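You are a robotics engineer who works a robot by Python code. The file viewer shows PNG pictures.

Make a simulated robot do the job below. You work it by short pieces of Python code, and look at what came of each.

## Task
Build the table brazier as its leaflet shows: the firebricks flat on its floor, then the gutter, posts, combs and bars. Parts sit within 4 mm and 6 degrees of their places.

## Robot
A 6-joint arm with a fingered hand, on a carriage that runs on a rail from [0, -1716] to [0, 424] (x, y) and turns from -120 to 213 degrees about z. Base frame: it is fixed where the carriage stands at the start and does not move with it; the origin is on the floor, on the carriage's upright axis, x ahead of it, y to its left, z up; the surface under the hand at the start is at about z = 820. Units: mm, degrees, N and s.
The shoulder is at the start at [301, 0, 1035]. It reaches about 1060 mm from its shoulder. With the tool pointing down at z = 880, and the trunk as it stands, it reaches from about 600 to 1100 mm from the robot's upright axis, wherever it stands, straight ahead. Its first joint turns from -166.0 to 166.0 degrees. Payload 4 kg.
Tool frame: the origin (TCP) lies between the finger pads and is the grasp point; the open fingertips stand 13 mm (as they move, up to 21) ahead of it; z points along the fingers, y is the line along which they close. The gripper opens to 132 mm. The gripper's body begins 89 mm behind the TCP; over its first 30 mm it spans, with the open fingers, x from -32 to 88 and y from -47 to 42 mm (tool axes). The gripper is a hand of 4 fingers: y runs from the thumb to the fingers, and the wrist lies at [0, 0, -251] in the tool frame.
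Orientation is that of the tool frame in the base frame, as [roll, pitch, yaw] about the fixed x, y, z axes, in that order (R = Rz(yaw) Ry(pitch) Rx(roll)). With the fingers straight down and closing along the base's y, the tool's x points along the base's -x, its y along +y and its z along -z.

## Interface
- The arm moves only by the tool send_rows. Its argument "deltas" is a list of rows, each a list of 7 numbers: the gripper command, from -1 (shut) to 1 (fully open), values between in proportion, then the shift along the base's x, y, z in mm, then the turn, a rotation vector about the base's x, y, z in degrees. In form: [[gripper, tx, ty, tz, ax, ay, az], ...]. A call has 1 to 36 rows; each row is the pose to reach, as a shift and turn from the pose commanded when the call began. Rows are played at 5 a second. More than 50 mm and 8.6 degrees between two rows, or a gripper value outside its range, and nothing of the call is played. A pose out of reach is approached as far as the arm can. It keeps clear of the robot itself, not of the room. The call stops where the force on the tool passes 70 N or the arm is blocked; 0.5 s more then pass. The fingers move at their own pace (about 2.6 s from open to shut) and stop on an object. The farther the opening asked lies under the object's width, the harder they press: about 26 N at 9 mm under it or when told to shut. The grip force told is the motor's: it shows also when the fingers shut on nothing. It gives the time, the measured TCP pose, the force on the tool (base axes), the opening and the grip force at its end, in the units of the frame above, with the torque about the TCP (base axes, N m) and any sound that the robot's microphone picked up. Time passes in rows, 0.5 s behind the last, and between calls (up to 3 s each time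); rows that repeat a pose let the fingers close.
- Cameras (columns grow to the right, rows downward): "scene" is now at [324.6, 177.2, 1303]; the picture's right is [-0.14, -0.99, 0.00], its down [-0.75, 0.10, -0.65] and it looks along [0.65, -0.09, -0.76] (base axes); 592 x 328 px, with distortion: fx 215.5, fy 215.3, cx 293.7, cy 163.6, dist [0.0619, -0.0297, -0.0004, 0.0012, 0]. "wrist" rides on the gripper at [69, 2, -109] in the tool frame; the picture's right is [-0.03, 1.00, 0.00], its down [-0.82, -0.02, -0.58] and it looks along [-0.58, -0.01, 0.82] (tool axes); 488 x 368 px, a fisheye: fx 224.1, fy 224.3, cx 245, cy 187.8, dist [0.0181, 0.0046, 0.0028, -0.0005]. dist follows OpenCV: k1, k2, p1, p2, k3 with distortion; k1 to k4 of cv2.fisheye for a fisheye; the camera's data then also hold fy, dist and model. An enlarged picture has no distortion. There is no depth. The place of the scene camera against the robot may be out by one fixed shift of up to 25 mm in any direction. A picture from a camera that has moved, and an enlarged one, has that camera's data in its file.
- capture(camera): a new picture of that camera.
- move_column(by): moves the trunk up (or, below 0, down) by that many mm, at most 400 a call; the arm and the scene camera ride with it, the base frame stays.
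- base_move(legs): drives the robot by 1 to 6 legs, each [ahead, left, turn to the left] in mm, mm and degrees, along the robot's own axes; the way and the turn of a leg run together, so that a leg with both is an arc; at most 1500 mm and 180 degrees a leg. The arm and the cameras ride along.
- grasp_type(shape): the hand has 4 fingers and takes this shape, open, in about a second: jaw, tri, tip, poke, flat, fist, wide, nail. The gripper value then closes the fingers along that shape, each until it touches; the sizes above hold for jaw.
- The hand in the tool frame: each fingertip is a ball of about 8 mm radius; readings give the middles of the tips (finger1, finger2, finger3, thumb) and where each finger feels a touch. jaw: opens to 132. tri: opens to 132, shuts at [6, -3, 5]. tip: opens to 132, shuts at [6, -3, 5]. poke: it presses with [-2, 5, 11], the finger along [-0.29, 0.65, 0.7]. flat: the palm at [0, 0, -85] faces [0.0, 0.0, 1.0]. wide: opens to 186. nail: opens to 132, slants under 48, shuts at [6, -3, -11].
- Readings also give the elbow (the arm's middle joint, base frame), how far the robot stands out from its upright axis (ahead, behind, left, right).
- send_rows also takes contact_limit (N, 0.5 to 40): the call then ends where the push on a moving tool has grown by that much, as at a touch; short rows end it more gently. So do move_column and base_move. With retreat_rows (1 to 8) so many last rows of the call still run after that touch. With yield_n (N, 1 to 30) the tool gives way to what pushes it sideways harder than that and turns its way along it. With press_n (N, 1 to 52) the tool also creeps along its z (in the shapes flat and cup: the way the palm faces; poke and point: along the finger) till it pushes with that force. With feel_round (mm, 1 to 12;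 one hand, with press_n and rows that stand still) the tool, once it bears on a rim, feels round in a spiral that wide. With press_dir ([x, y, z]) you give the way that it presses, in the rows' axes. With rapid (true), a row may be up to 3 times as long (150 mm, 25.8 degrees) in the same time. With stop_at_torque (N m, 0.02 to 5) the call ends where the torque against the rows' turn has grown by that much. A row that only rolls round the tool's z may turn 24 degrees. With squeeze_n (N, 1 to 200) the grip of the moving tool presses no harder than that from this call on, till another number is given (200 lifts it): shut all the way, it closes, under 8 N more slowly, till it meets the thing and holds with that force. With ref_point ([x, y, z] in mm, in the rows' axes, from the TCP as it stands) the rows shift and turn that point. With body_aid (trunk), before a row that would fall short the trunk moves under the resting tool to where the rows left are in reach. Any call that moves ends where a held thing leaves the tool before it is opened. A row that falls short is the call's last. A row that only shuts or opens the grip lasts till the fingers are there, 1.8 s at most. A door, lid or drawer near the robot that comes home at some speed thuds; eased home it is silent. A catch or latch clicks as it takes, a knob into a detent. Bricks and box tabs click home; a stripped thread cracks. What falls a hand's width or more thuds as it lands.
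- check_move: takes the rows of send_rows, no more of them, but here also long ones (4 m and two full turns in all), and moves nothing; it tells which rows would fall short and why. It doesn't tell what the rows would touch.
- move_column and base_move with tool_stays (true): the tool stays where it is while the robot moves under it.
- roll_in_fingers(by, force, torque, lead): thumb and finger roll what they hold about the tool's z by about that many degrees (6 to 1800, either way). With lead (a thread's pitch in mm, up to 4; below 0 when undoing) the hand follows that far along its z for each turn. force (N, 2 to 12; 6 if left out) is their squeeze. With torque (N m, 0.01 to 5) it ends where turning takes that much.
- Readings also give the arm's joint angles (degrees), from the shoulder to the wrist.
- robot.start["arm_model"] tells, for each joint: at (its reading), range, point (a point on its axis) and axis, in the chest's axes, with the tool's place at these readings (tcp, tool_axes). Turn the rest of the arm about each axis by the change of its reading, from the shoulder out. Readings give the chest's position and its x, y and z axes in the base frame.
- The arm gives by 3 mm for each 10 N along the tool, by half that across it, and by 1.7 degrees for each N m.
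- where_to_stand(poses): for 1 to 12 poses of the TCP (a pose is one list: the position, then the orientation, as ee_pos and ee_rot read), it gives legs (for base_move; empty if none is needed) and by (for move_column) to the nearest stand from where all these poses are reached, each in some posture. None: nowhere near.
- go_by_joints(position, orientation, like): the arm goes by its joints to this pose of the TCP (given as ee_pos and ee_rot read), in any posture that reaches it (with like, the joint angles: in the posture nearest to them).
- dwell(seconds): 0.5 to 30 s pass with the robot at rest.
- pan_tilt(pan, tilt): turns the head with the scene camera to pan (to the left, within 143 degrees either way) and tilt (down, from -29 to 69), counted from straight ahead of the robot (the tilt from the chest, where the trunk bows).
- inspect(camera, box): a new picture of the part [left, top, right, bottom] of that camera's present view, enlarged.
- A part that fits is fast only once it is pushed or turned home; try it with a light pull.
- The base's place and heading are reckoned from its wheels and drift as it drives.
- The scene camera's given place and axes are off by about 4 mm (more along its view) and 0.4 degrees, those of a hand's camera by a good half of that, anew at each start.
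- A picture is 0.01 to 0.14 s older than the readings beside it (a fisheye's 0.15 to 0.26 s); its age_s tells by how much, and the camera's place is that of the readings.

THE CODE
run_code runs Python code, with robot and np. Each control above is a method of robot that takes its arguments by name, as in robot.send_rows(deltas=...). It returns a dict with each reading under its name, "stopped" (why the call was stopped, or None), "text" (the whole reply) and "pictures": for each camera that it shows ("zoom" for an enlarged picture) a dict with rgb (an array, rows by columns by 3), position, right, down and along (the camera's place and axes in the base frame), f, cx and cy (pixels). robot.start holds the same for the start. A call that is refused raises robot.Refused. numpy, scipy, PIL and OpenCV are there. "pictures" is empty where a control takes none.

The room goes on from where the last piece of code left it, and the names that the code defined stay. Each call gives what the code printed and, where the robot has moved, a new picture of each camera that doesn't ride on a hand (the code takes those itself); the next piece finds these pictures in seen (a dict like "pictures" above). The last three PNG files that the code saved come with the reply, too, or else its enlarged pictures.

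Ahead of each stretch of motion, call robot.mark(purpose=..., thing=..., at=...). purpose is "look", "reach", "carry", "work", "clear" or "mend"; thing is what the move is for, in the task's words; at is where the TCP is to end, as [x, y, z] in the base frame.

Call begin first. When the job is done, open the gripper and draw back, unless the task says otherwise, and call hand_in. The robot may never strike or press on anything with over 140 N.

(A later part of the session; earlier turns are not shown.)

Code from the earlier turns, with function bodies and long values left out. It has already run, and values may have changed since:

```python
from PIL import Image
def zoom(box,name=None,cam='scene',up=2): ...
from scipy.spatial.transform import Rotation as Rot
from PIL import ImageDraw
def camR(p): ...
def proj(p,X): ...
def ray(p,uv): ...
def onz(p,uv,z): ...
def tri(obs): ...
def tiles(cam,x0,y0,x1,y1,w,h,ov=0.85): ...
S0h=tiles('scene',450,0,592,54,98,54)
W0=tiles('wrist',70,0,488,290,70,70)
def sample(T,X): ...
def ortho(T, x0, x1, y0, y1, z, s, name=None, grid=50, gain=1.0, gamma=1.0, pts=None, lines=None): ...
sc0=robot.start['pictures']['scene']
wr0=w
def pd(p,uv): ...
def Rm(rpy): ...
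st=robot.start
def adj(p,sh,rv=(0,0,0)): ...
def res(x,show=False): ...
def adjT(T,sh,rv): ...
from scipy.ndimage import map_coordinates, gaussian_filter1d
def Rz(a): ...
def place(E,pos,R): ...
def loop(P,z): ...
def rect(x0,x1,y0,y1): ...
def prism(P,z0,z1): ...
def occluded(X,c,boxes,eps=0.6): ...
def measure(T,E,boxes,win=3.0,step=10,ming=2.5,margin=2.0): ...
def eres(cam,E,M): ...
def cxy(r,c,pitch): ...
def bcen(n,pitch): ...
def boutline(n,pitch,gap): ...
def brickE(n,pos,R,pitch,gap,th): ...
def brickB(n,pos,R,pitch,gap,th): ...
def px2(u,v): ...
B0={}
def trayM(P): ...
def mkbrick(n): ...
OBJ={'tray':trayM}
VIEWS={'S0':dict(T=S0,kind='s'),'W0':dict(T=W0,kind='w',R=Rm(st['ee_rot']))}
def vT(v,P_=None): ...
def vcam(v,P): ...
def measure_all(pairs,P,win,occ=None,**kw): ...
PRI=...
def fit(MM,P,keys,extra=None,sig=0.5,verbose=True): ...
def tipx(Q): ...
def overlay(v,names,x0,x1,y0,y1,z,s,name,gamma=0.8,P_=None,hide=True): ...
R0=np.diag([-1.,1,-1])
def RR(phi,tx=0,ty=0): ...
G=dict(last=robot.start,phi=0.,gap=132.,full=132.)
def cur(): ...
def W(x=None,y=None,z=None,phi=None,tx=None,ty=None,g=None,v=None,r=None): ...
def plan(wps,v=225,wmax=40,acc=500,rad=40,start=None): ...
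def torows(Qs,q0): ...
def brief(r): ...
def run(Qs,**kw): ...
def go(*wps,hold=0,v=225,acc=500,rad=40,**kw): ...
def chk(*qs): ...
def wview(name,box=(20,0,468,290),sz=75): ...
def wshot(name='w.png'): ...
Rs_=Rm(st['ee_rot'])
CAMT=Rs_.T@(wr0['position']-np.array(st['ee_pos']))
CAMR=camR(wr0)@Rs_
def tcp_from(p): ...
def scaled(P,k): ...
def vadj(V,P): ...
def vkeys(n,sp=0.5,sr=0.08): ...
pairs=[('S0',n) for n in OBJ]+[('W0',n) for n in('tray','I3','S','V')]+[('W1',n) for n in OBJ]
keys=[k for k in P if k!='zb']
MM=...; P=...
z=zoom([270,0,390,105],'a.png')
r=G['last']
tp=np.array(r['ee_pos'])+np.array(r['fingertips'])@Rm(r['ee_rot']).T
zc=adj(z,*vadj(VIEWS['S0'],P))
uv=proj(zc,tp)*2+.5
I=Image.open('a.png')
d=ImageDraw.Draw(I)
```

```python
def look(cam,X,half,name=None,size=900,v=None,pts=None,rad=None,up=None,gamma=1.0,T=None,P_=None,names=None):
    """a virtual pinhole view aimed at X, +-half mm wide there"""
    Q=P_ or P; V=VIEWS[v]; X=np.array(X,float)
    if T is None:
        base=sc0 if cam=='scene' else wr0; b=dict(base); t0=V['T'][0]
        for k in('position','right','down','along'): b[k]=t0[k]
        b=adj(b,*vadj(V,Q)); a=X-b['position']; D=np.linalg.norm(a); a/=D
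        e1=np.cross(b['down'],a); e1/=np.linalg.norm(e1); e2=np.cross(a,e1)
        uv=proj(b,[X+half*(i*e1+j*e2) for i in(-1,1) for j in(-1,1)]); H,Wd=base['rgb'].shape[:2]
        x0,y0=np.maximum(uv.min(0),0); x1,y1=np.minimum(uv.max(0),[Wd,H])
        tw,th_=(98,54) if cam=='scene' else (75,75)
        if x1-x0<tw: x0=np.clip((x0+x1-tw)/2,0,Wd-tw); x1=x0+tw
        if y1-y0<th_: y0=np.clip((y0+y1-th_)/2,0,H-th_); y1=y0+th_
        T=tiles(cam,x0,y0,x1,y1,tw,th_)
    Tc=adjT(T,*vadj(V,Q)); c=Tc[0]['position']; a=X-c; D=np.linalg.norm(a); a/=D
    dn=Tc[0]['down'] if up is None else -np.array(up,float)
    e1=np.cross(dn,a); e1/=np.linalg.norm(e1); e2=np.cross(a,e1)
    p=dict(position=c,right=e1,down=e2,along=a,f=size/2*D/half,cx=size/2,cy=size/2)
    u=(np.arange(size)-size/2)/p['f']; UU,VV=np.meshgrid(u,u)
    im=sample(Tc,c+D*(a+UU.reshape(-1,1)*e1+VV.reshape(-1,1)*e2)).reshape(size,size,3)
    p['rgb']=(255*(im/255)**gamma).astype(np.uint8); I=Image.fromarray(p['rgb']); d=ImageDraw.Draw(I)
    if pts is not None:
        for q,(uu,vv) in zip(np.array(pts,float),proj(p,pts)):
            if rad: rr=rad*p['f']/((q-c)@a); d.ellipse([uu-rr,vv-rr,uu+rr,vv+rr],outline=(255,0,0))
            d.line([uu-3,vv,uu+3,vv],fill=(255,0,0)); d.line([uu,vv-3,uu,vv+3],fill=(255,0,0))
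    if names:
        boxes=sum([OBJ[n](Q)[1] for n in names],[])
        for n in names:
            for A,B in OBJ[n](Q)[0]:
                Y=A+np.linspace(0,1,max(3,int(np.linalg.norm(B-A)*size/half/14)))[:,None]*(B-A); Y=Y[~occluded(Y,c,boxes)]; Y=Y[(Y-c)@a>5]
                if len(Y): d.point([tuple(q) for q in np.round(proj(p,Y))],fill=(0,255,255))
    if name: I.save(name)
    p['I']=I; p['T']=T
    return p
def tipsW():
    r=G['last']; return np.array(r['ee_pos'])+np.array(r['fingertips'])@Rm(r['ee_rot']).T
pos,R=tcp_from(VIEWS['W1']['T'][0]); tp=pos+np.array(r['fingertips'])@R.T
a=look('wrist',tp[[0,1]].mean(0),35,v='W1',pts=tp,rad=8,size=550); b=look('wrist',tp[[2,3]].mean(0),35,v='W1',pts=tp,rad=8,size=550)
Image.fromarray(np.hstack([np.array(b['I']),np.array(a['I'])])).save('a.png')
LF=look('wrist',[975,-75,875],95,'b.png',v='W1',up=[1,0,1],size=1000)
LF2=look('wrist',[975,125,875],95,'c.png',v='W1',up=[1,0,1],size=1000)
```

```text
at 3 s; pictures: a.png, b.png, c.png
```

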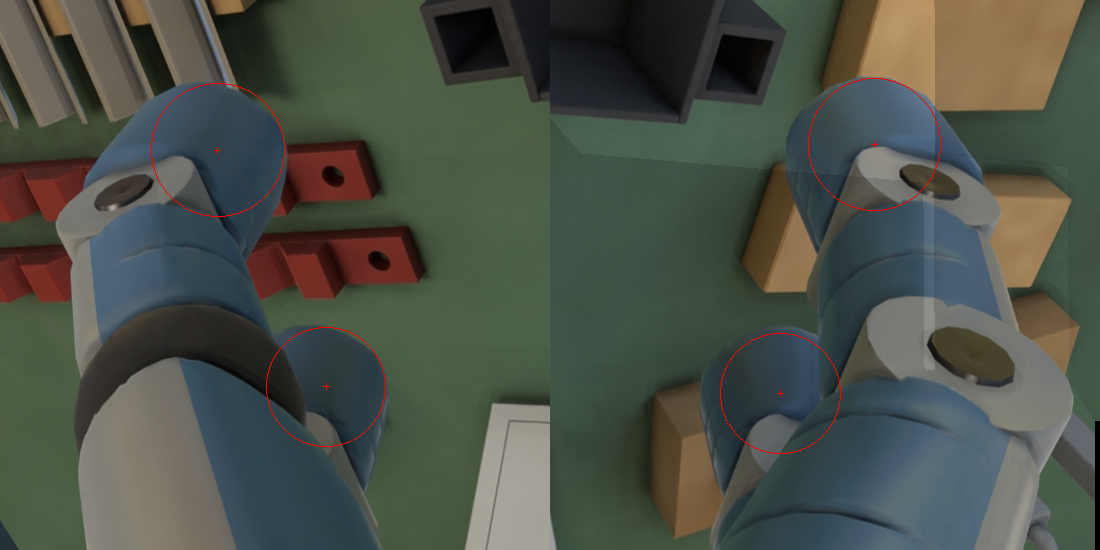

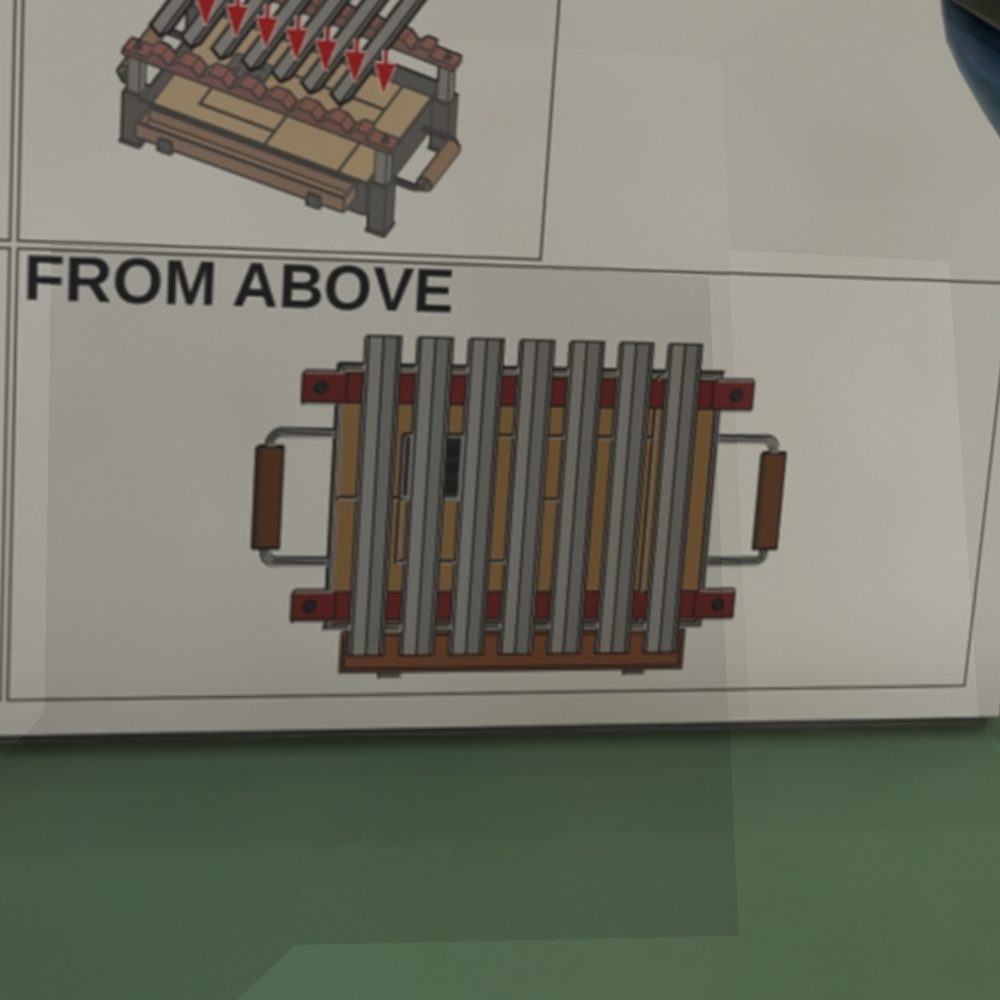

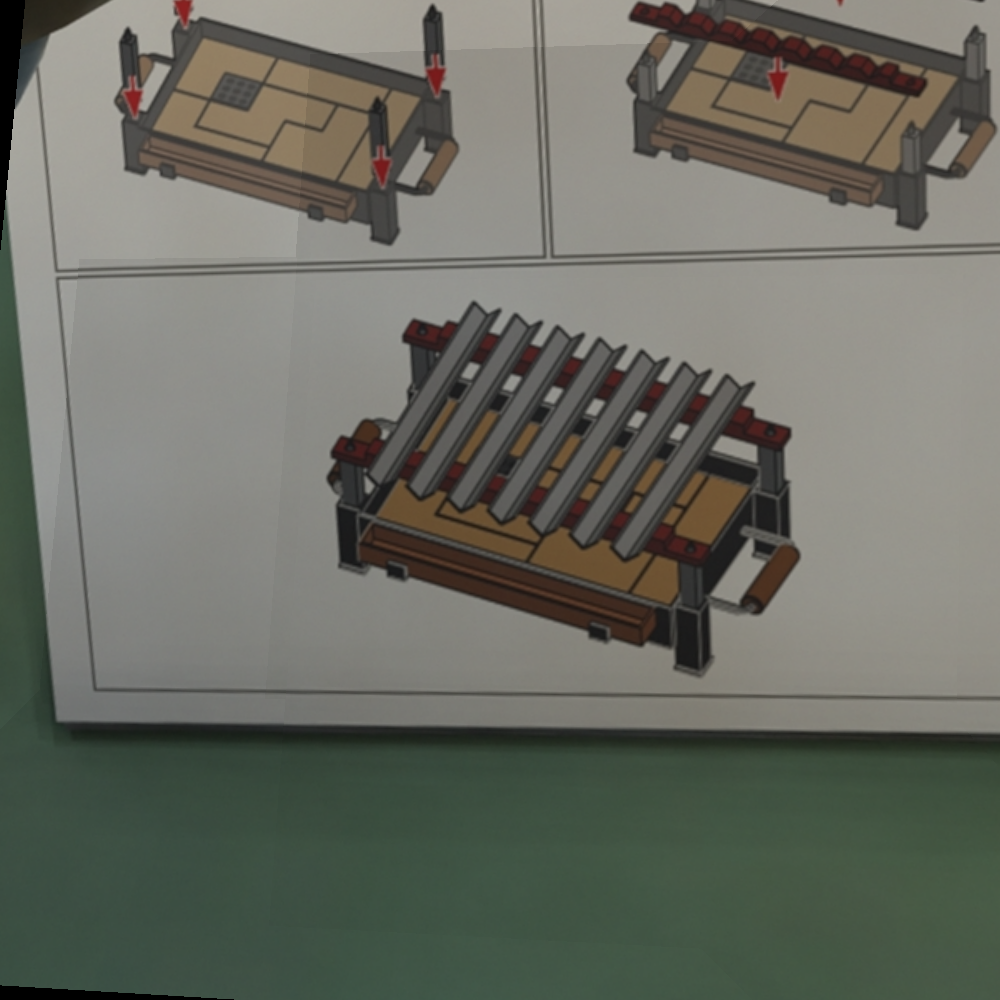

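```python
VIEWS['S1']=dict(T=tiles('scene',270,40,390,110,98,54),kind='s'); VIEWS['S0h']=dict(T=S0h,kind='s')
TIPS=[]
def ballmeas(v,X,dirw,rt,span=65,win=3.5,P_=None):
    T=vT(v,P_); c=T[0]['position']; a=X-c; D=np.linalg.norm(a); a/=D
    e1=dirw-a*(dirw@a); e1/=np.linalg.norm(e1); e2=np.cross(a,e1); out=[]
    rs=np.arange(rt-win,rt+win,0.1)
    for an in np.radians(np.linspace(-span,span,15)):
        pr=np.mean([sample(T,X+rs[:,None]*(np.cos(an+k)*e1+np.sin(an+k)*e2)) for k in(-.04,0,.04)],0)
        b=pr[:,2]-pr[:,0]; g=np.linalg.norm(gaussian_filter1d(pr,2,axis=0,order=1,mode='nearest'),axis=1)
        j=np.argmax(g)
        if 2<j<len(rs)-3 and g[j]>0.8:
            d=X+rs[j]*(np.cos(an)*e1+np.sin(an)*e2)-c; out.append(camR(T[0])@(d/np.linalg.norm(d)))
    return np.array(out)
def ballres(v,X,D,Q):
    cam=vcam(v,Q); d=D@camR(cam); return np.linalg.norm(np.cross(X-cam['position'],d),axis=1)-Q['rt']
P['rt']=9.4; P['cwy']=1.0
for n in('W0','W1'): vkeys(n,0.8,0.1)
pos0,Rr0=tcp_from(W0[0]); pos1,Rr1=tcp_from(VIEWS['W1']['T'][0])
ft0=np.array([[18,74.4,5],[-18,74.4,5],[-18,-74.4,5],[18,-74.4,5]]); ft1=np.array([[18.5,92.4,-6.2],[-18.5,92.4,-6.2],[-18.5,-92.4,-6.2],[18.5,-92.4,-6.2]])
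def tipX(w_,ft,pos,R,Q):
    sh=np.array([Q[w_+'_'+a] for a in 'xyz']); rv=np.array([Q[w_+'_'+a] for a in 'abc']); c=VIEWS[w_]['T'][0]['position']
    return c+sh+Rot.from_rotvec(np.radians(rv)).apply(pos+ft@R.T-c)
sets=[('W0','W0',ft0,pos0,Rr0),('S0h','W0',ft0,pos0,Rr0),('W1','W1',ft1,pos1,Rr1),('S1','W1',ft1,pos1,Rr1)]
PRI['pitch']=(50,0.03)
def tipsres(Q):
    r=[]
    for v,w_,ft,pos,R,i,D in TIPS:
        e=ballres(v,tipX(w_,ft,pos,R,Q)[i],D,Q)/0.6; r.append(np.sign(e)*np.sqrt(np.log1p(e*e))*0.5)
    return np.concatenate(r)
keys=[k for k in P if k!='zb']
for it,win in enumerate((4.5,2.5)):
    TIPS=[]
    for v,w_,ft,pos,R in sets:
        X=tipX(w_,ft,pos,R,P)
        for i in range(4):
            if v=='S1' and i in(1,2): continue
            D=ballmeas(v,X[i],R[:,2]-(0.6*np.sign(ft[i,1])*R[:,1] if v[0]=='W' else 0),P['rt'],win=win,span=75)
            if len(D)>3: TIPS.append((v,w_,ft,pos,R,i,D))
    P=fit(MM,P,keys,tipsres,verbose=it==1)
for v,w_,ft,pos,R,i,D in TIPS: print(v,i,np.round(ballres(v,tipX(w_,ft,pos,R,P)[i],D,P),1))
```

```text
zt=819.34(0.83) th=19.77(0.09) pitch=50.00(0.03) gap=2.25(0.08) bx=689.57(0.70) by=54.88(0.66) ba=-0.05(0.10) zr=897.43(0.79) ix=101.14(0.12) iy=151.18(0.17) wt=2.55(0.05) zf=852.00(0.81) zv=874.69(0.80) vh=23.71(0.07) sx=84.99(0.12) sy=165.97(0.21) so=11.65(0.08) si=8.43(0.09) zs=895.54(0.80) I3x=868.04(1.07) I3y=374.59(0.84) I3a=0.36(0.13) Px=832.87(1.37) Py=586.42(0.97) Pa=95.37(0.15) Sx=756.27(1.06) Sy=377.57(0.80) Sa=5.40(0.12) Lx=690.44(1.33) Ly=569.22(0.92) La=-171.86(0.13) I4x=564.53(1.31) I4y=558.60(0.94) I4a=91.71(0.12) Vx=602.65(1.03) Vy=355.31(0.81) Va=-164.91(0.14) csx=-6.38(0.90) csy=-8.93(1.03) csz=7.35(0.79) csa=-0.11(0.03) csb=-0.09(0.03) csc=0.10(0.10) cwx=1.45(0.29) cwy=1.24(0.29) cwz=0.17(0.54) cwa=-0.03(0.06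) cwb=0.01(0.07) cwc=0.06(0.09) W0_x=0.29(0.64) W0_y=0.77(0.60) W0_z=-0.96(0.58) W0_a=0.08(0.06) W0_b=-0.06(0.07) W0_c=-0.01(0.07) W1_x=-0.27(0.63) W1_y=-0.74(0.60) W1_z=0.94(0.58) W1_a=-0.13(0.06) W1_b=0.04(0.07) W1_c=-0.03(0.07) rt=9.81(0.26)
S0/tray:301,0.10 S0/I3:60,0.10 S0/P:75,0.13 S0/S:78,0.15 S0/L:75,0.06 S0/I4:75,0.09 S0/V:60,0.06 W0/tray:282,0.13 W0/I3:59,0.13 W0/S:60,0.10 W0/V:40,0.12 W1/tray:284,0.08 W1/I3:5,0.09 W1/P:34,0.07 W1/S:63,0.09 W1/L:57,0.19 W1/I4:20,0.09 W1/V:50,0.09
W0 0 [ 0.4 -0.2 -0.4 -2.1 -2.   0.1  0.1  0.2  0.1  0.3  0.3  0.6  0.6  0.7]
W0 1 [ 1.1  0.4  0.1 -0.  -0.1  0.  -0.1  0.1 -0.2 -0.1 -0.2 -0.1 -0.  -0.   0.1]
W0 2 [ 0.2 -0.1 -0.3 -0.4 -0.5 -0.5 -0.4 -0.1  0.1 -0.  -0.2 -0.1 -0.   0.3  0.9]
W0 3 [ 0.6  0.4  0.3 -0.1 -0.2 -0.3 -0.1 -0.  -0.1 -0.4 -0.6 -0.5 -0.  -0.3  0. ]
S0h 0 [-0.2  0.   0.2  0.3  0.4  0.3  0.4  0.5  0.6  0.9  1.   1.3  1.5  1.7  1.6]
S0h 1 [-0.8 -0.7 -0.3 -0.2 -0.1  0.1  0.2  0.4  0.5  0.8  1.2  1.5  1.9  2.1]
S0h 2 [ 0.6  0.5  0.4  0.2 -0.1 -0.3 -0.3  0.1  0.3  0.3  0.4  0.2  0.3  0.3  0.3]
S0h 3 [ 1.4  1.1  0.9  0.6  0.2 -0.  -0.   0.1  0.1 -0.  -0.1 -0.4 -0.3 -0.4 -0.4]
W1 0 [ 1.1  0.4  0.2  0.1 -0.1 -0.1 -0.1 -0.1 -0.3 -0.4 -0.4 -0.4 -0.3 -0.3 -0.2]
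W1 1 [ 1.5 -0.3  0.1 -0.7 -0.3 -0.1  0.2 -0.1 -0.5 -0.7 -0.3 -0.3  0.   0.1  0.4]
W1 2 [ 0.  -0.3 -0.4 -0.6 -0.6 -0.6 -0.5 -0.2 -0.2 -0.3 -0.5 -0.8 -0.1  0.1  0. ]
W1 3 [-0.4 -0.6 -1.  -1.  -1.1 -1.  -0.8 -0.6 -0.5 -0.7 -0.6 -0.4 -0.   0.3]
S1 0 [ 0.9  1.2  1.1 -0.   0.3 -0.9 -0.4  0.6  0.7  1.   1.5  0.9]
S1 3 [-0.2  0.1 -0.1 -0.3 -0.2  0.1  0.3  0.4  0.7  1.3  1.3  1.5  1.3  2.1  1.8]
at 3 s; pictures: 154_zoom.png, 155_zoom.png, 156_zoom.png
```

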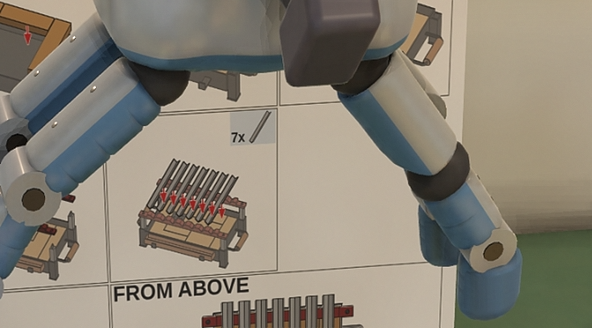

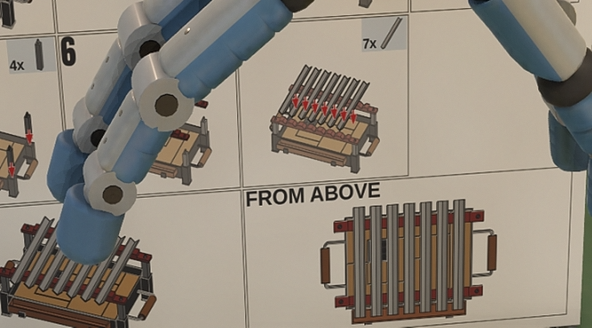

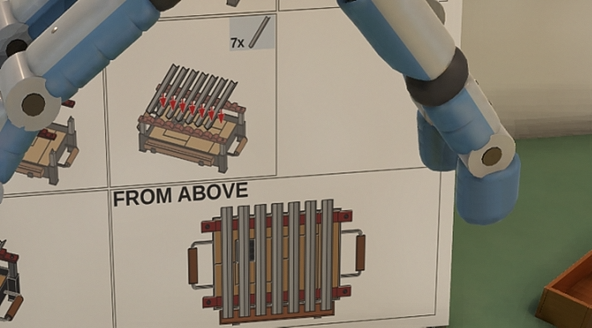

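```python
def sync():
    p=robot.capture(camera='wrist')['pictures']['wrist']; pos,R=tcp_from(p); U,_,Vt=np.linalg.svd(R); R=U@Vt
    r=dict(G['last']); r['ee_pos']=list(pos); r['ee_rot']=list(Rot.from_matrix(R).as_euler('xyz',degrees=True)); G['last']=r; return p
sync(); print(cur())
r=go(W(835,300,990,0.3,0,-4,g=163,r=80),W(863,374.5,885,0.36,0,-4,g=163)); print(r['fingertips'])
sync(); print(cur())
wview('W2'); wshot()
k2=vkeys('W2',1.0,0.1)
for win in(3,1.2):
    M2=measure_all([('W2',n) for n in('I3','S','P','tray')],P,win); P=fit(M2,P,k2,verbose=win<2)
MM.update(M2)
overlay('W2',list(OBJ),760,1020,230,520,839.3,3.2,'a.png')
```

```text
[ 732.94   39.05 1058.18   -0.02    0.04   -0.07  168.  ]
t=6.2 q=[862.3  376.4  885.4    0.2    0.01  -4.2 ] F=[0.5, -0.7, 0.9] T=[0.05, -0.02, -0.01] gap=159.2 grip=0.0 | stop: None | joints allow a turn about the tool's z of: [220.0, -110.0]
[[17.5, 89.4, -3.8], [-18.3, 88.8, -3.7], [-17.7, -88.8, -3.6], [17.6, -89.0, -4.3]]
[862.92 376.53 884.75   0.17   0.11  -4.1  163.  ]
W2_x=-1.72(0.24) W2_y=0.86(0.22) W2_z=0.70(0.17) W2_a=-0.04(0.06) W2_b=0.03(0.08) W2_c=-0.07(0.03)
W2/I3:54,0.06 W2/S:35,0.07 W2/P:53,0.09 W2/tray:1,0.03
at 6 s; pictures: scene, w.png, a.png
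```

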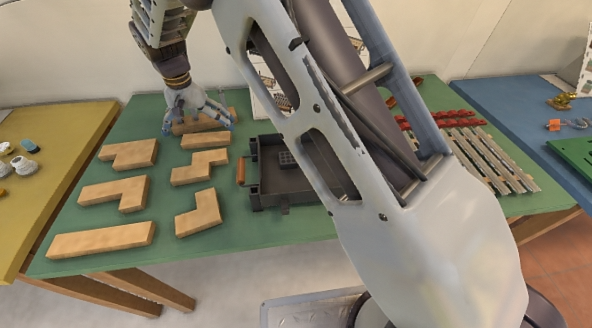

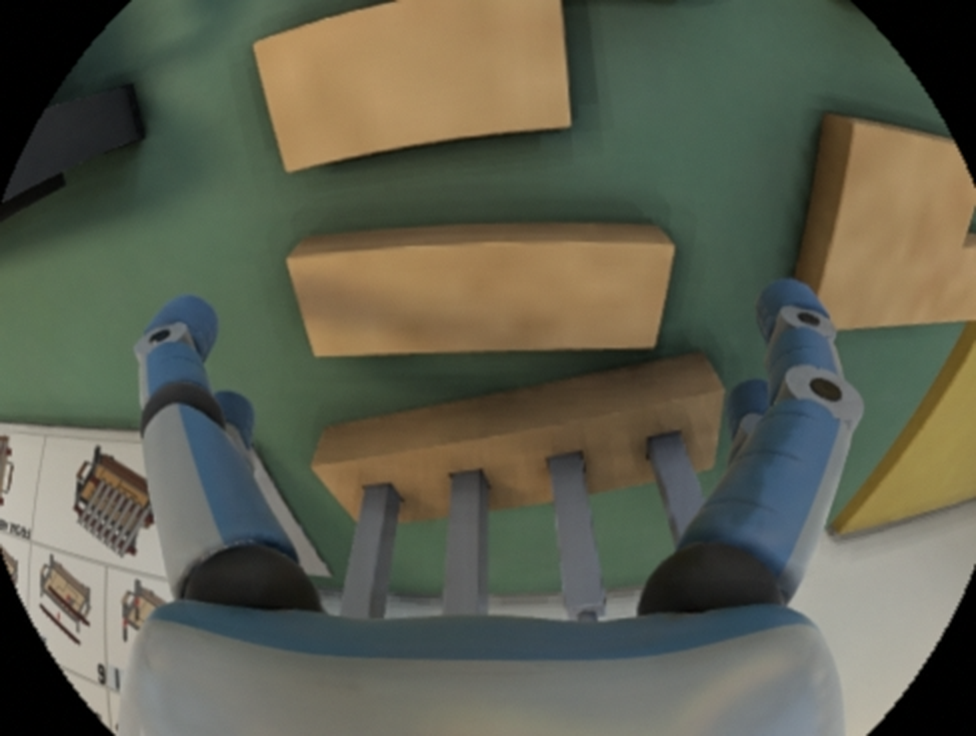

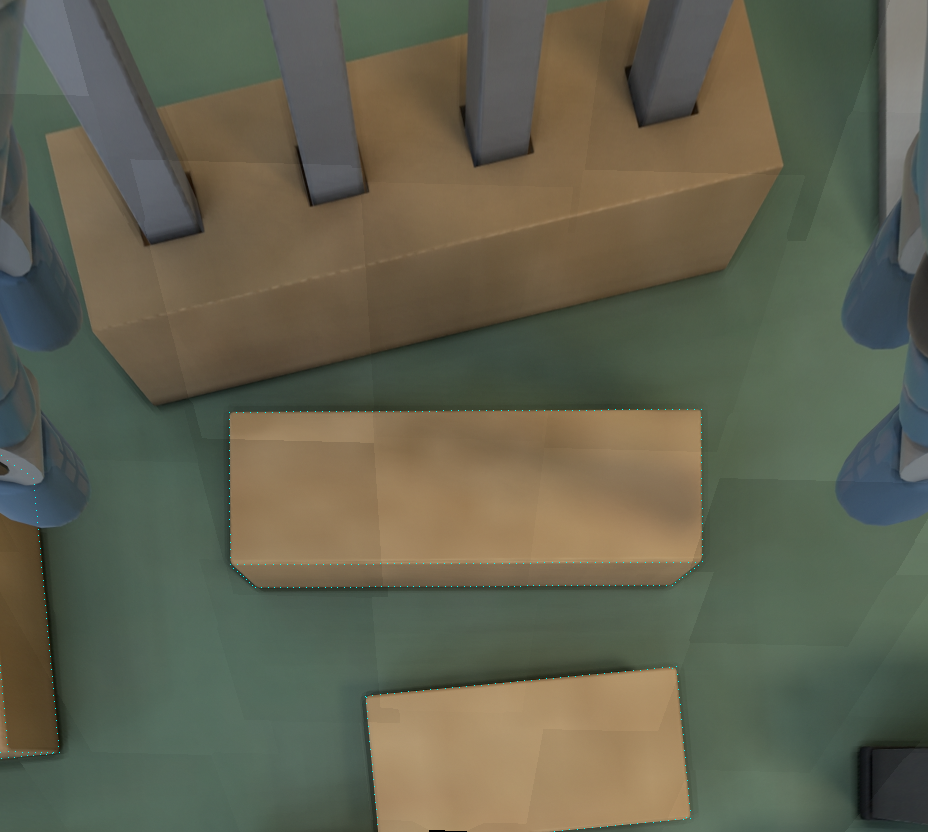

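```python
def voff(v): return np.array([P[v+'_'+a] for a in 'xyz'])
t=np.array([P['I3x']-3,P['I3y'],832.7])-voff('W2')
r=go(W(*t,0.4,0,-4,g=163),v=120)
sync(); print(cur(),t)
r=go(W(g=137),hold=2); print(r['fingertips']); print(r['text'])
wshot()
```

```text
t=7.3 q=[864.3  370.9  830.6    0.7    0.05  -4.  ] F=[0.1, -0.7, -0.3] T=[0.03, 0.01, -0.02] gap=159.2 grip=0.1 | stop: None | joints allow a turn about the tool's z of: [220.0, -110.0]
[864.39 372.61 831.33   0.71   0.13  -4.08 163.  ] [866.76 373.73 832.  ]
t=9.4 q=[864.   373.2  832.     0.69  -0.25  -4.  ] F=[-0.2, 0.4, 0.5] T=[-0.03, 0.06, 0.0] gap=148.1 grip=26.2 | stop: None | mean force: [-0.02, 0.38, 0.93] ; touch: [[17.3, 73.9, -9.2], [-17.1, 73.5, -5.3], [-17.9, -74.1, -6.7], [18.7, -74.0, -7.5]] ; joints allow a turn about the tool's z of: [220.0, -110.0]
[[17.8, 79.1, 0.1], [-18.0, 78.4, 1.2], [-17.7, -80.5, 0.9], [17.5, -79.7, 0.8]]
time: 9.4
ee_pos: [864.0, 373.2, 832.0]
ee_rot: [-179.7, 4.0, -179.3]
wrist_force: [-0.2, 0.4, 0.5]
mean force: [-0.02, 0.38, 0.93]
wrist_torque: [-0.03, 0.06, 0.0]
finger_gap: 148.1
grip_force: 26.2
shape: wide
fingertips: [[17.8, 79.1, 0.1], [-18.0, 78.4, 1.2], [-17.7, -80.5, 0.9], [17.5, -79.7, 0.8]]
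touch: [[17.3, 73.9, -9.2], [-17.1, 73.5, -5.3], [-17.9, -74.1, -6.7], [18.7, -74.0, -7.5]]
joint angles: [-34.3, 48.3, 0.0, 80.4, -3.3, 48.3, -54.2]
elbow: [582.2, 195.4, 1291.2]
joints allow a turn about the tool's z of: [220.0, -110.0]
trunk travel left (down, up): [-350.0, 278.0]
robot x, y, heading: [-2.5, 0.9, 0.0]
stands out: [910.0, 300.0, 654.0, 1946.0]
chest position: [301.4, -0.2, 1035.3]
chest axes: [[1.0, 0.0, 0.0], [0.0, 1.0, 0.0], [0.0, 0.0, 1.0]]
head pan, tilt: [-7.8, 49.4]
at 9 s; pictures: scene, w.png
```

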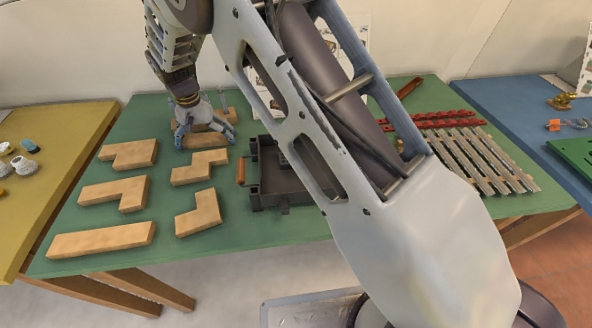

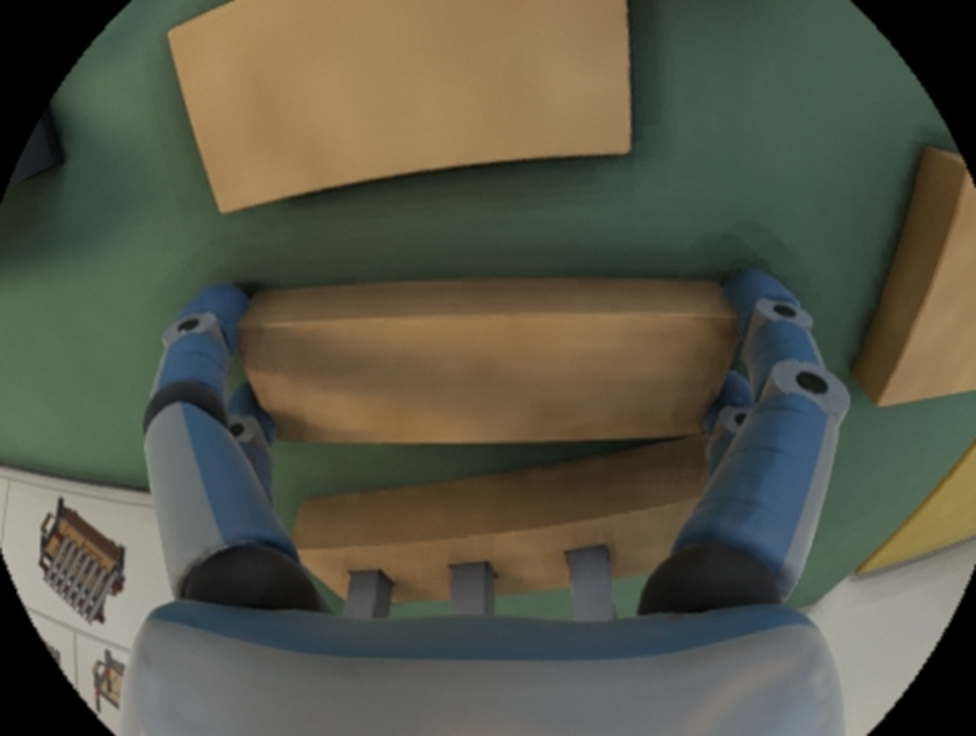

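```python
sync(); print(cur())
wview('W3',box=(60,0,430,260)); k3=vkeys('W3',1.5,0.15)
for win in(3,1.2):
    M3=measure_all([('W3',n) for n in('S','P')],P,win); P=fit(M3,P,k3,verbose=win<2)
def vpose(v,Q=None):
    Q=Q or P; V=VIEWS[v]; pos,R=tcp_from(V['T'][0]); c=V['T'][0]['position']
    sh=np.array([Q[v+'_'+a] for a in 'xyz']); dR=Rot.from_rotvec(np.radians([Q[v+'_'+a] for a in 'abc'])).as_matrix()
    return c+sh+dR@(pos-c),dR@R
def held(v,n,pos,R,kind=None,wins=(3,1.2),pri=(3,2),keys6='xyzabc'):
    """fit the free 6-dof pose of part n in view(s) v"""
    global P
    vs=[v] if isinstance(v,str) else v
    def f(Q):
        p=np.array(pos)+[Q['h'+a] for a in 'xyz']; Rr=Rot.from_rotvec(np.radians([Q['h'+a] for a in 'abc'])).as_matrix()@R
        if kind: return kind(p,Rr,Q)
        return brickE(n,p,Rr,Q['pitch'],Q['gap'],Q['th']),brickB(n,p,Rr,Q['pitch'],Q['gap'],Q['th'])
    OBJ['h']=f
    for a in 'xyzabc': P['h'+a]=0.; PRI['h'+a]=(0,pri[0] if a in 'xyz' else pri[1])
    for win in wins:
        M=measure_all([(u,'h') for u in vs],P,win,occ=['h'],step=6); P=fit(M,P,['h'+a for a in keys6],verbose=win==wins[-1])
    return np.array(pos)+[P['h'+a] for a in 'xyz'],Rot.from_rotvec(np.radians([P['h'+a] for a in 'abc'])).as_matrix()@R
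hp,hR=held('W3','I3',[P['I3x'],P['I3y'],P['zt']+P['th']],Rz(P['I3a']))
tp_,tR=vpose('W3'); print('tcp',tp_,'brick',hp); INH=(tR.T@(hp-tp_),tR.T@hR); print(INH[0])
_=look('wrist',hp,100,'a.png',v='W3',T=VIEWS['W3']['T'],names=['h','S'],size=1000)
```

```text
[865.85 372.55 832.09   0.72  -0.13  -4.05 137.  ]
W3_x=-2.43(0.29) W3_y=0.83(0.36) W3_z=0.85(0.28) W3_a=-0.00(0.12) W3_b=0.04(0.15) W3_c=-0.12(0.07)
W3/S:28,0.07 W3/P:7,0.23
hx=-0.08(0.28) hy=-0.02(3.00) hz=0.42(0.43) ha=0.06(0.49) hb=0.46(0.39) hc=0.21(0.35)
W3/h:65,0.01
tcp [863.33 373.21 832.88] brick [867.96 374.57 839.52]
[-5.1   1.29 -6.3 ]
at 9 s; pictures: a.png
```

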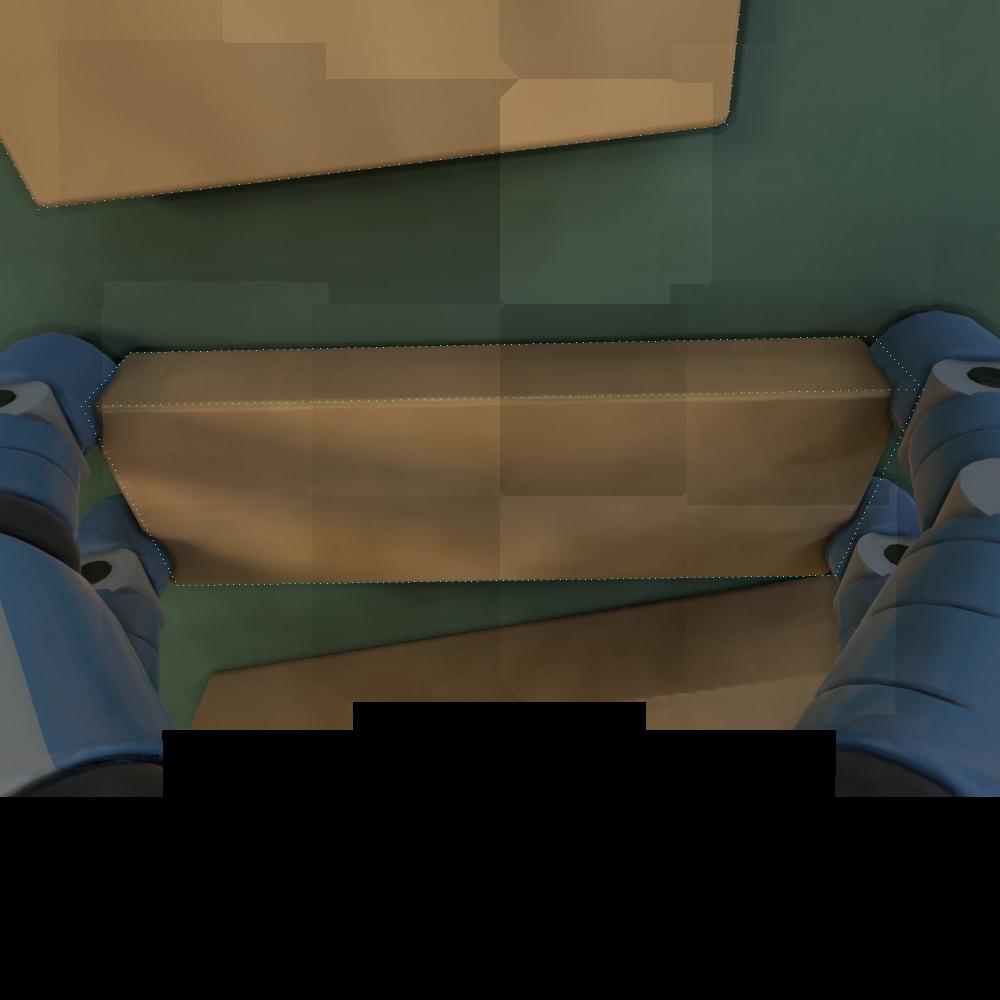

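```python
INH=(np.array([-5.1,-0.4,-6.3]),INH[1])
def toq(pos,R,ph0):
    z=-R[:,2]; ax=np.cross([0,0,1],z); s=np.linalg.norm(ax); t=ax/s*np.degrees(np.arcsin(s)) if s>1e-9 else np.zeros(3)
    Rp=Rot.from_rotvec(np.radians(-t)).as_matrix()@R@R0.T; ph=np.degrees(np.arctan2(Rp[1,0],Rp[0,0])); ph+=360*np.round((ph0-ph)/360)
    return np.r_[pos,ph,t[0],t[1]]
def tcp_for(pos,R,ph0,inh=None):
    a,B=inh or INH; Rt=R@B.T; return toq(np.array(pos)-Rt@a,Rt,ph0)
def bplace(n,d=(0,0),z=None):
    c=Rz(P['ba'])@np.r_[bcen(n,50.)+d,0]; return np.array([P['bx']+c[0],P['by']+c[1],P['zf']+20 if z is None else z])
def done_brick(n):
    def f(Q):
        pos=[Q[n+'x'],Q[n+'y'],Q['zf']+Q['th']];R=Rz(Q[n+'a'])
        return brickE(n,pos,R,Q['pitch'],Q['gap'],Q['th']),brickB(n,pos,R,Q['pitch'],Q['gap'],Q['th'])
    OBJ[n]=f; P[n+'x'],P[n+'y'],_=bplace(n); P[n+'a']=P['ba']
q=tcp_for(bplace('I3',(0,0),925),Rz(P['ba']),0); print(q)
robot.mark(purpose='carry',thing='straight 3-cell firebrick',at=[round(a) for a in tcp_for(bplace('I3'),Rz(0),0)[:3]])
c=cur()
r=go(W(c[0],c[1],850,v=70,r=10),W(c[0]-15,c[1]-10,945,r=50),W(q[0],q[1]+50,940,*q[3:],r=30),W(*q))
print(r['fingertips']); sync(); print(cur())
del OBJ['I3']; OBJ.pop('h',None)
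wview('W4'); wshot()
```

```text
[759.96  30.19 918.32  -0.01  -0.24  -4.46]
t=12.4 q=[756.6   26.7  920.7   -0.21  -0.42  -4.2 ] F=[0.1, 0.2, -3.1] T=[0.02, 0.01, 0.0] gap=148.3 grip=26.1 | stop: None | touch: [[18.3, 74.6, -8.7], [-18.1, 74.1, -5.8], [-18.1, -73.7, -6.8], [18.2, -74.5, -8.2]] ; joints allow a turn about the tool's z of: [250.0, -80.0]
[[17.8, 79.1, 0.1], [-18.0, 78.4, 1.2], [-17.7, -80.5, 0.9], [17.5, -79.7, 0.8]]
[757.22  26.85 920.97  -0.07  -0.31  -4.1  137.  ]
at 12 s; pictures: scene, w.png
```

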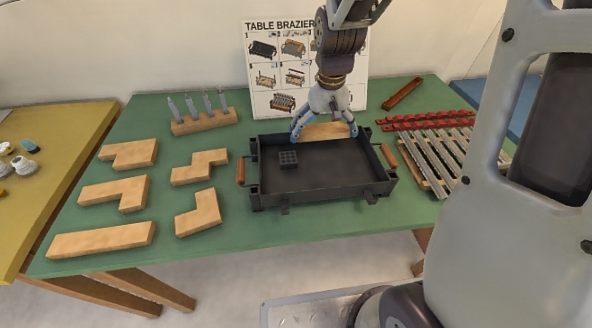

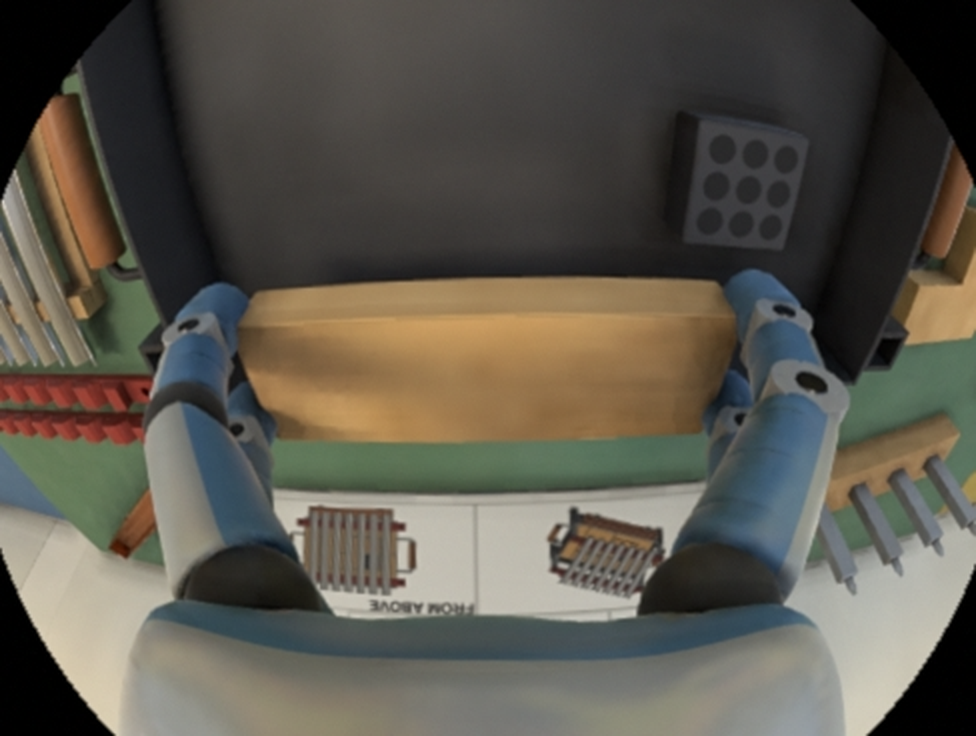

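```python
def locate(v,names,wins=(3.5,1.2),sp=1.5,sr=0.15,hb=None):
    global P
    k=vkeys(v,sp,sr)
    if hb is not None: VIEWS[v]['boxes']=VIEWS[v]['boxes'][:29]+hb
    for win in wins:
        M=measure_all([(v,n) for n in names],P,win,occ=[n for n in OBJ if n!='h']); P=fit(M,P,k,verbose=win==wins[-1])
    if hb is not None: VIEWS[v]['boxes']=VIEWS[v]['boxes'][:29]
    return M
def inhand(v,inh=None):
    a,B=inh or INH; p,R=vpose(v); return p+R@a,R@B
vkeys('W4'); hp,hR=inhand('W4')
M4=locate('W4',['tray'],hb=[(b[0],b[1],b[2]-2,b[3]+2) for b in brickB('I3',hp,hR,50,2.2,20)])
hp,hR=held('W4','I3',*inhand('W4'),pri=(0.7,0.5)); print(hp,Rot.from_matrix(hR).as_rotvec(degrees=True),'place',bplace('I3'))
_=look('wrist',hp+[-25,0,-30],190,'a.png',v='W4',T=VIEWS['W4']['T'],names=['h','tray'],size=1100,gamma=0.7)
```

```text
W4_x=-0.93(0.44) W4_y=2.10(0.48) W4_z=-1.03(0.16) W4_a=-0.11(0.09) W4_b=-0.02(0.13) W4_c=0.05(0.13)
W4/tray:48,0.21
hx=0.05(0.23) hy=0.00(0.70) hz=-0.07(0.33) ha=-0.02(0.32) hb=0.64(0.30) hc=0.08(0.24)
W4/h:65,0.06
[761.    28.48 926.54] [-0.19  0.99  0.02] place [764.55  29.81 872.  ]
at 12 s; pictures: a.png
```

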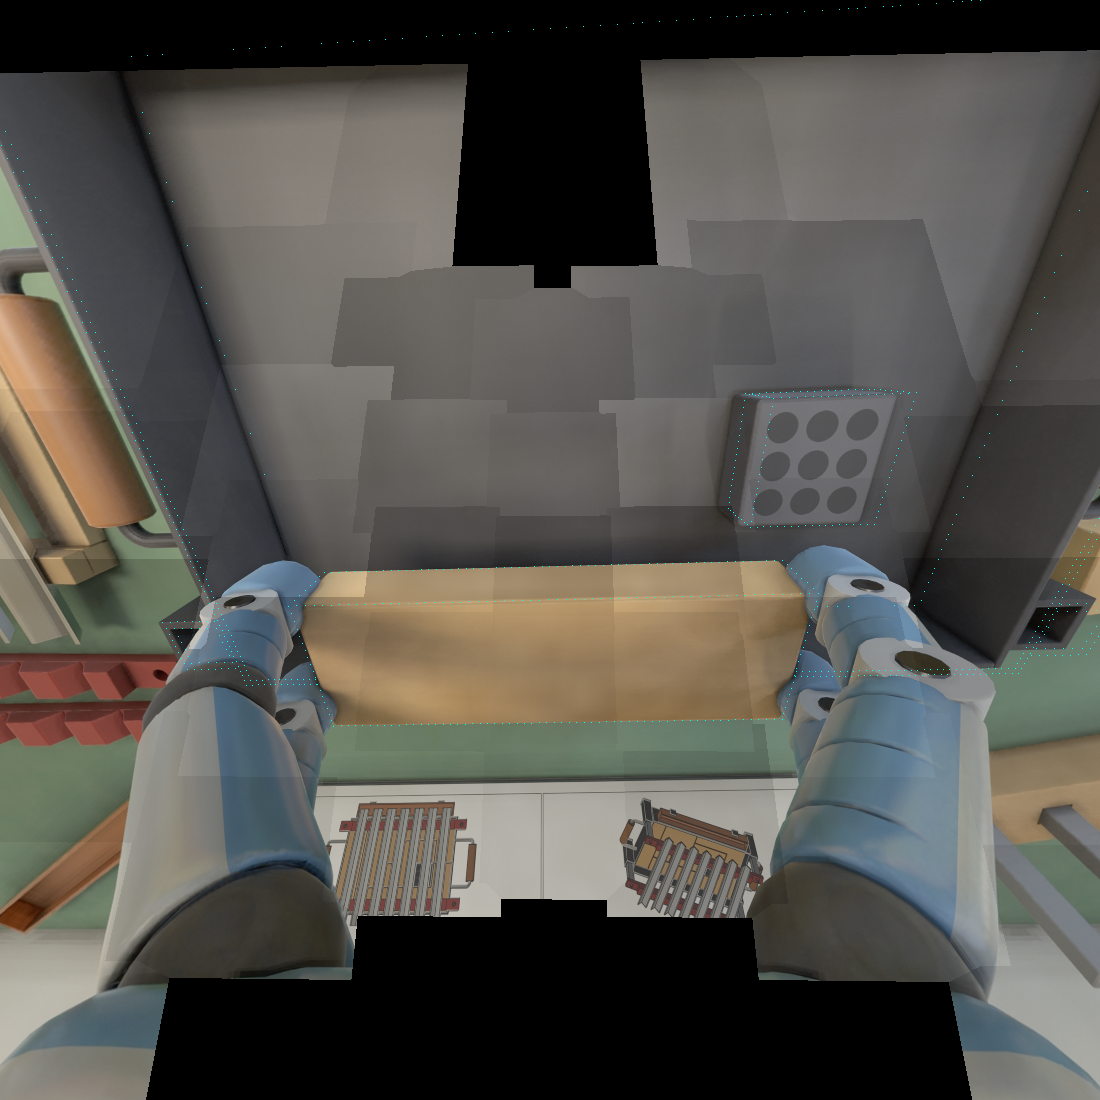

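```python
import inspect as _insp
def measure(T,E,boxes,win=3.0,step=10,ming=1.5,margin=2.0,allp=False):
    M=[]; c=T[0]['position']; sid=0
    for i,(A,B) in enumerate(E):
        L=np.linalg.norm(B-A)
        if L<2*margin+2: continue
        n=max(1,int(round((L-2*margin)/step))); bs=np.linspace(margin/L,1-margin/L,n+1)
        for s0,s1 in zip(bs[:-1],bs[1:]):
            X=A+np.linspace(s0,s1,9)[:,None]*(B-A); sid+=1
            if occluded(X,c,boxes).any(): continue
            best=None
            for t in T:
                if ((X-t['position'])@t['along']).min()<5: continue
                uv=proj(t,X[[0,-1]]); h,w_=t['rgb'].shape[:2]
                m=min(uv[:,0].min(),w_-1-uv[:,0].max(),uv[:,1].min(),h-1-uv[:,1].max())
                need=win*t['f']/((X[4]-c)@t['along'])+4
                sc=min(m/need,1)**3*t['f']
                if m>6 and (best is None or sc>best[0]): best=(sc,t)
            if best is None: continue
            t=best[1]; uv=proj(t,X); d=uv[-1]-uv[0]
            if np.linalg.norm(d)<2: continue
            d/=np.linalg.norm(d); nn=np.array([-d[1],d[0]])
            r0=ray(t,[uv[4],uv[4]+nn]); mmpp=np.linalg.norm(r0[0]-r0[1])*np.linalg.norm(X[4]-c)
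            Wp=max(win/mmpp,1.0); off=np.arange(-Wp-2,Wp+2.01,0.25)
            uu=np.linspace(uv[0],uv[-1],min(25,max(5,int(np.linalg.norm(uv[-1]-uv[0])))))
            Pp=uu[:,None,:]+off[None,:,None]*nn
            pr=np.stack([map_coordinates(t['rgb'][:,:,k],[Pp[...,1],Pp[...,0]],order=1,mode='nearest',output=np.float32).mean(0) for k in range(3)],1)
            g=np.linalg.norm(gaussian_filter1d(pr,2.8,axis=0,order=1,mode='nearest'),axis=1)*4
            pk=[j for j in range(1,len(g)-1) if g[j]>=g[j-1] and g[j]>g[j+1] and abs(off[j])<=Wp and g[j]>ming]
            if not pk: continue
            pk=sorted(pk,key=lambda j:-g[j])[:5] if allp else [max(pk,key=lambda j:g[j]*np.exp(-0.5*(off[j]/Wp*1.2)**2))]
            for j in pk:
                dj=0.5*(g[j-1]-g[j+1])/(g[j-1]-2*g[j]+g[j+1]); o_=off[j]+0.25*dj
                M.append((i,(s0+s1)/2,camR(t)@ray(t,uu.mean(0)+o_*nn)[0],g[j],mmpp,sid))
    return M
def vote(pairs,keys,rng,P_,win=9,occ=None,st=0.7,tol=0.8):
    MM_=measure_all(pairs,P_,win,occ=occ,allp=True)
    def rr(Q): return np.concatenate([eres(vcam(v,Q),OBJ[n](Q)[0],M) for (v,n),M in MM_.items()])
    r0=rr(P_); J=[]
    for k in keys:
        Q=dict(P_); Q[k]+=0.5; J.append((rr(Q)-r0)*2)
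    J=np.array(J).T; wt=np.concatenate([[min(m[3],12)**.7 for m in M] for M in MM_.values()])
    grid=np.stack(np.meshgrid(*[np.arange(-a,a+.01,st) for a in rng],indexing='ij'),-1).reshape(-1,len(keys))
    sc=np.concatenate([np.exp(-0.5*((r0[None]+g_@J.T)/tol)**2)@wt for g_ in np.array_split(grid,max(1,len(grid)//2000))])
    b=grid[np.argmax(sc)]; far=np.linalg.norm(grid-b,axis=1)>3
    print('vote',b,round(sc.max()),'next',round(sc[far].max()),grid[far][np.argmax(sc[far])])
    Q=dict(P_)
    for k,a in zip(keys,b): Q[k]+=float(a)
    return Q
def locate(v,names,wins=(1.5,1.0),sp=5,sr=0.3,hb=None,rng=(8,9,5)):
    global P
    k=vkeys(v,sp,sr); occ=[n for n in OBJ if n!='h']
    for a in k: P[a]=0.
    b0=VIEWS[v].get('boxes',[])
    if hb is not None: VIEWS[v]['boxes']=b0+hb
    P=vote([(v,n) for n in names],k[:3],rng,P,occ=occ)
    for win in wins:
        M=measure_all([(v,n) for n in names],P,win,occ=occ); P=fit(M,P,k,verbose=win==wins[-1])
    VIEWS[v]['boxes']=b0
    return M
def grow(B,m=3): return [(b[0],b[1],np.array(b[2])-m,np.array(b[3])+m) for b in B]
M4=locate('W4',['tray'],hb=grow(brickB('I3',hp,hR,50,2.2,20)))
hp,hR=held('W4','I3',*inhand('W4'),pri=(0.7,0.5)); print(hp,Rot.from_matrix(hR).as_rotvec(degrees=True),'place',bplace('I3'))
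_=look('wrist',hp+[-25,0,-30],190,'a.png',v='W4',T=VIEWS['W4']['T'],names=['h','tray'],size=1100,gamma=0.7)
```

```text
vote [-1.   6.4  1.3] 600 next 497 [2.5 6.4 1.3]
W4_x=-1.74(0.47) W4_y=5.25(0.42) W4_z=1.11(0.12) W4_a=0.23(0.09) W4_b=-0.15(0.13) W4_c=-0.04(0.12)
W4/tray:89,0.08
hx=0.08(0.23) hy=0.30(0.65) hz=-0.16(0.34) ha=0.05(0.33) hb=0.54(0.31) hc=0.18(0.25)
W4/h:63,0.08
[760.45  32.36 928.77] [0.22 0.75 0.02] place [764.55  29.81 872.  ]
at 12 s; pictures: a.png
```

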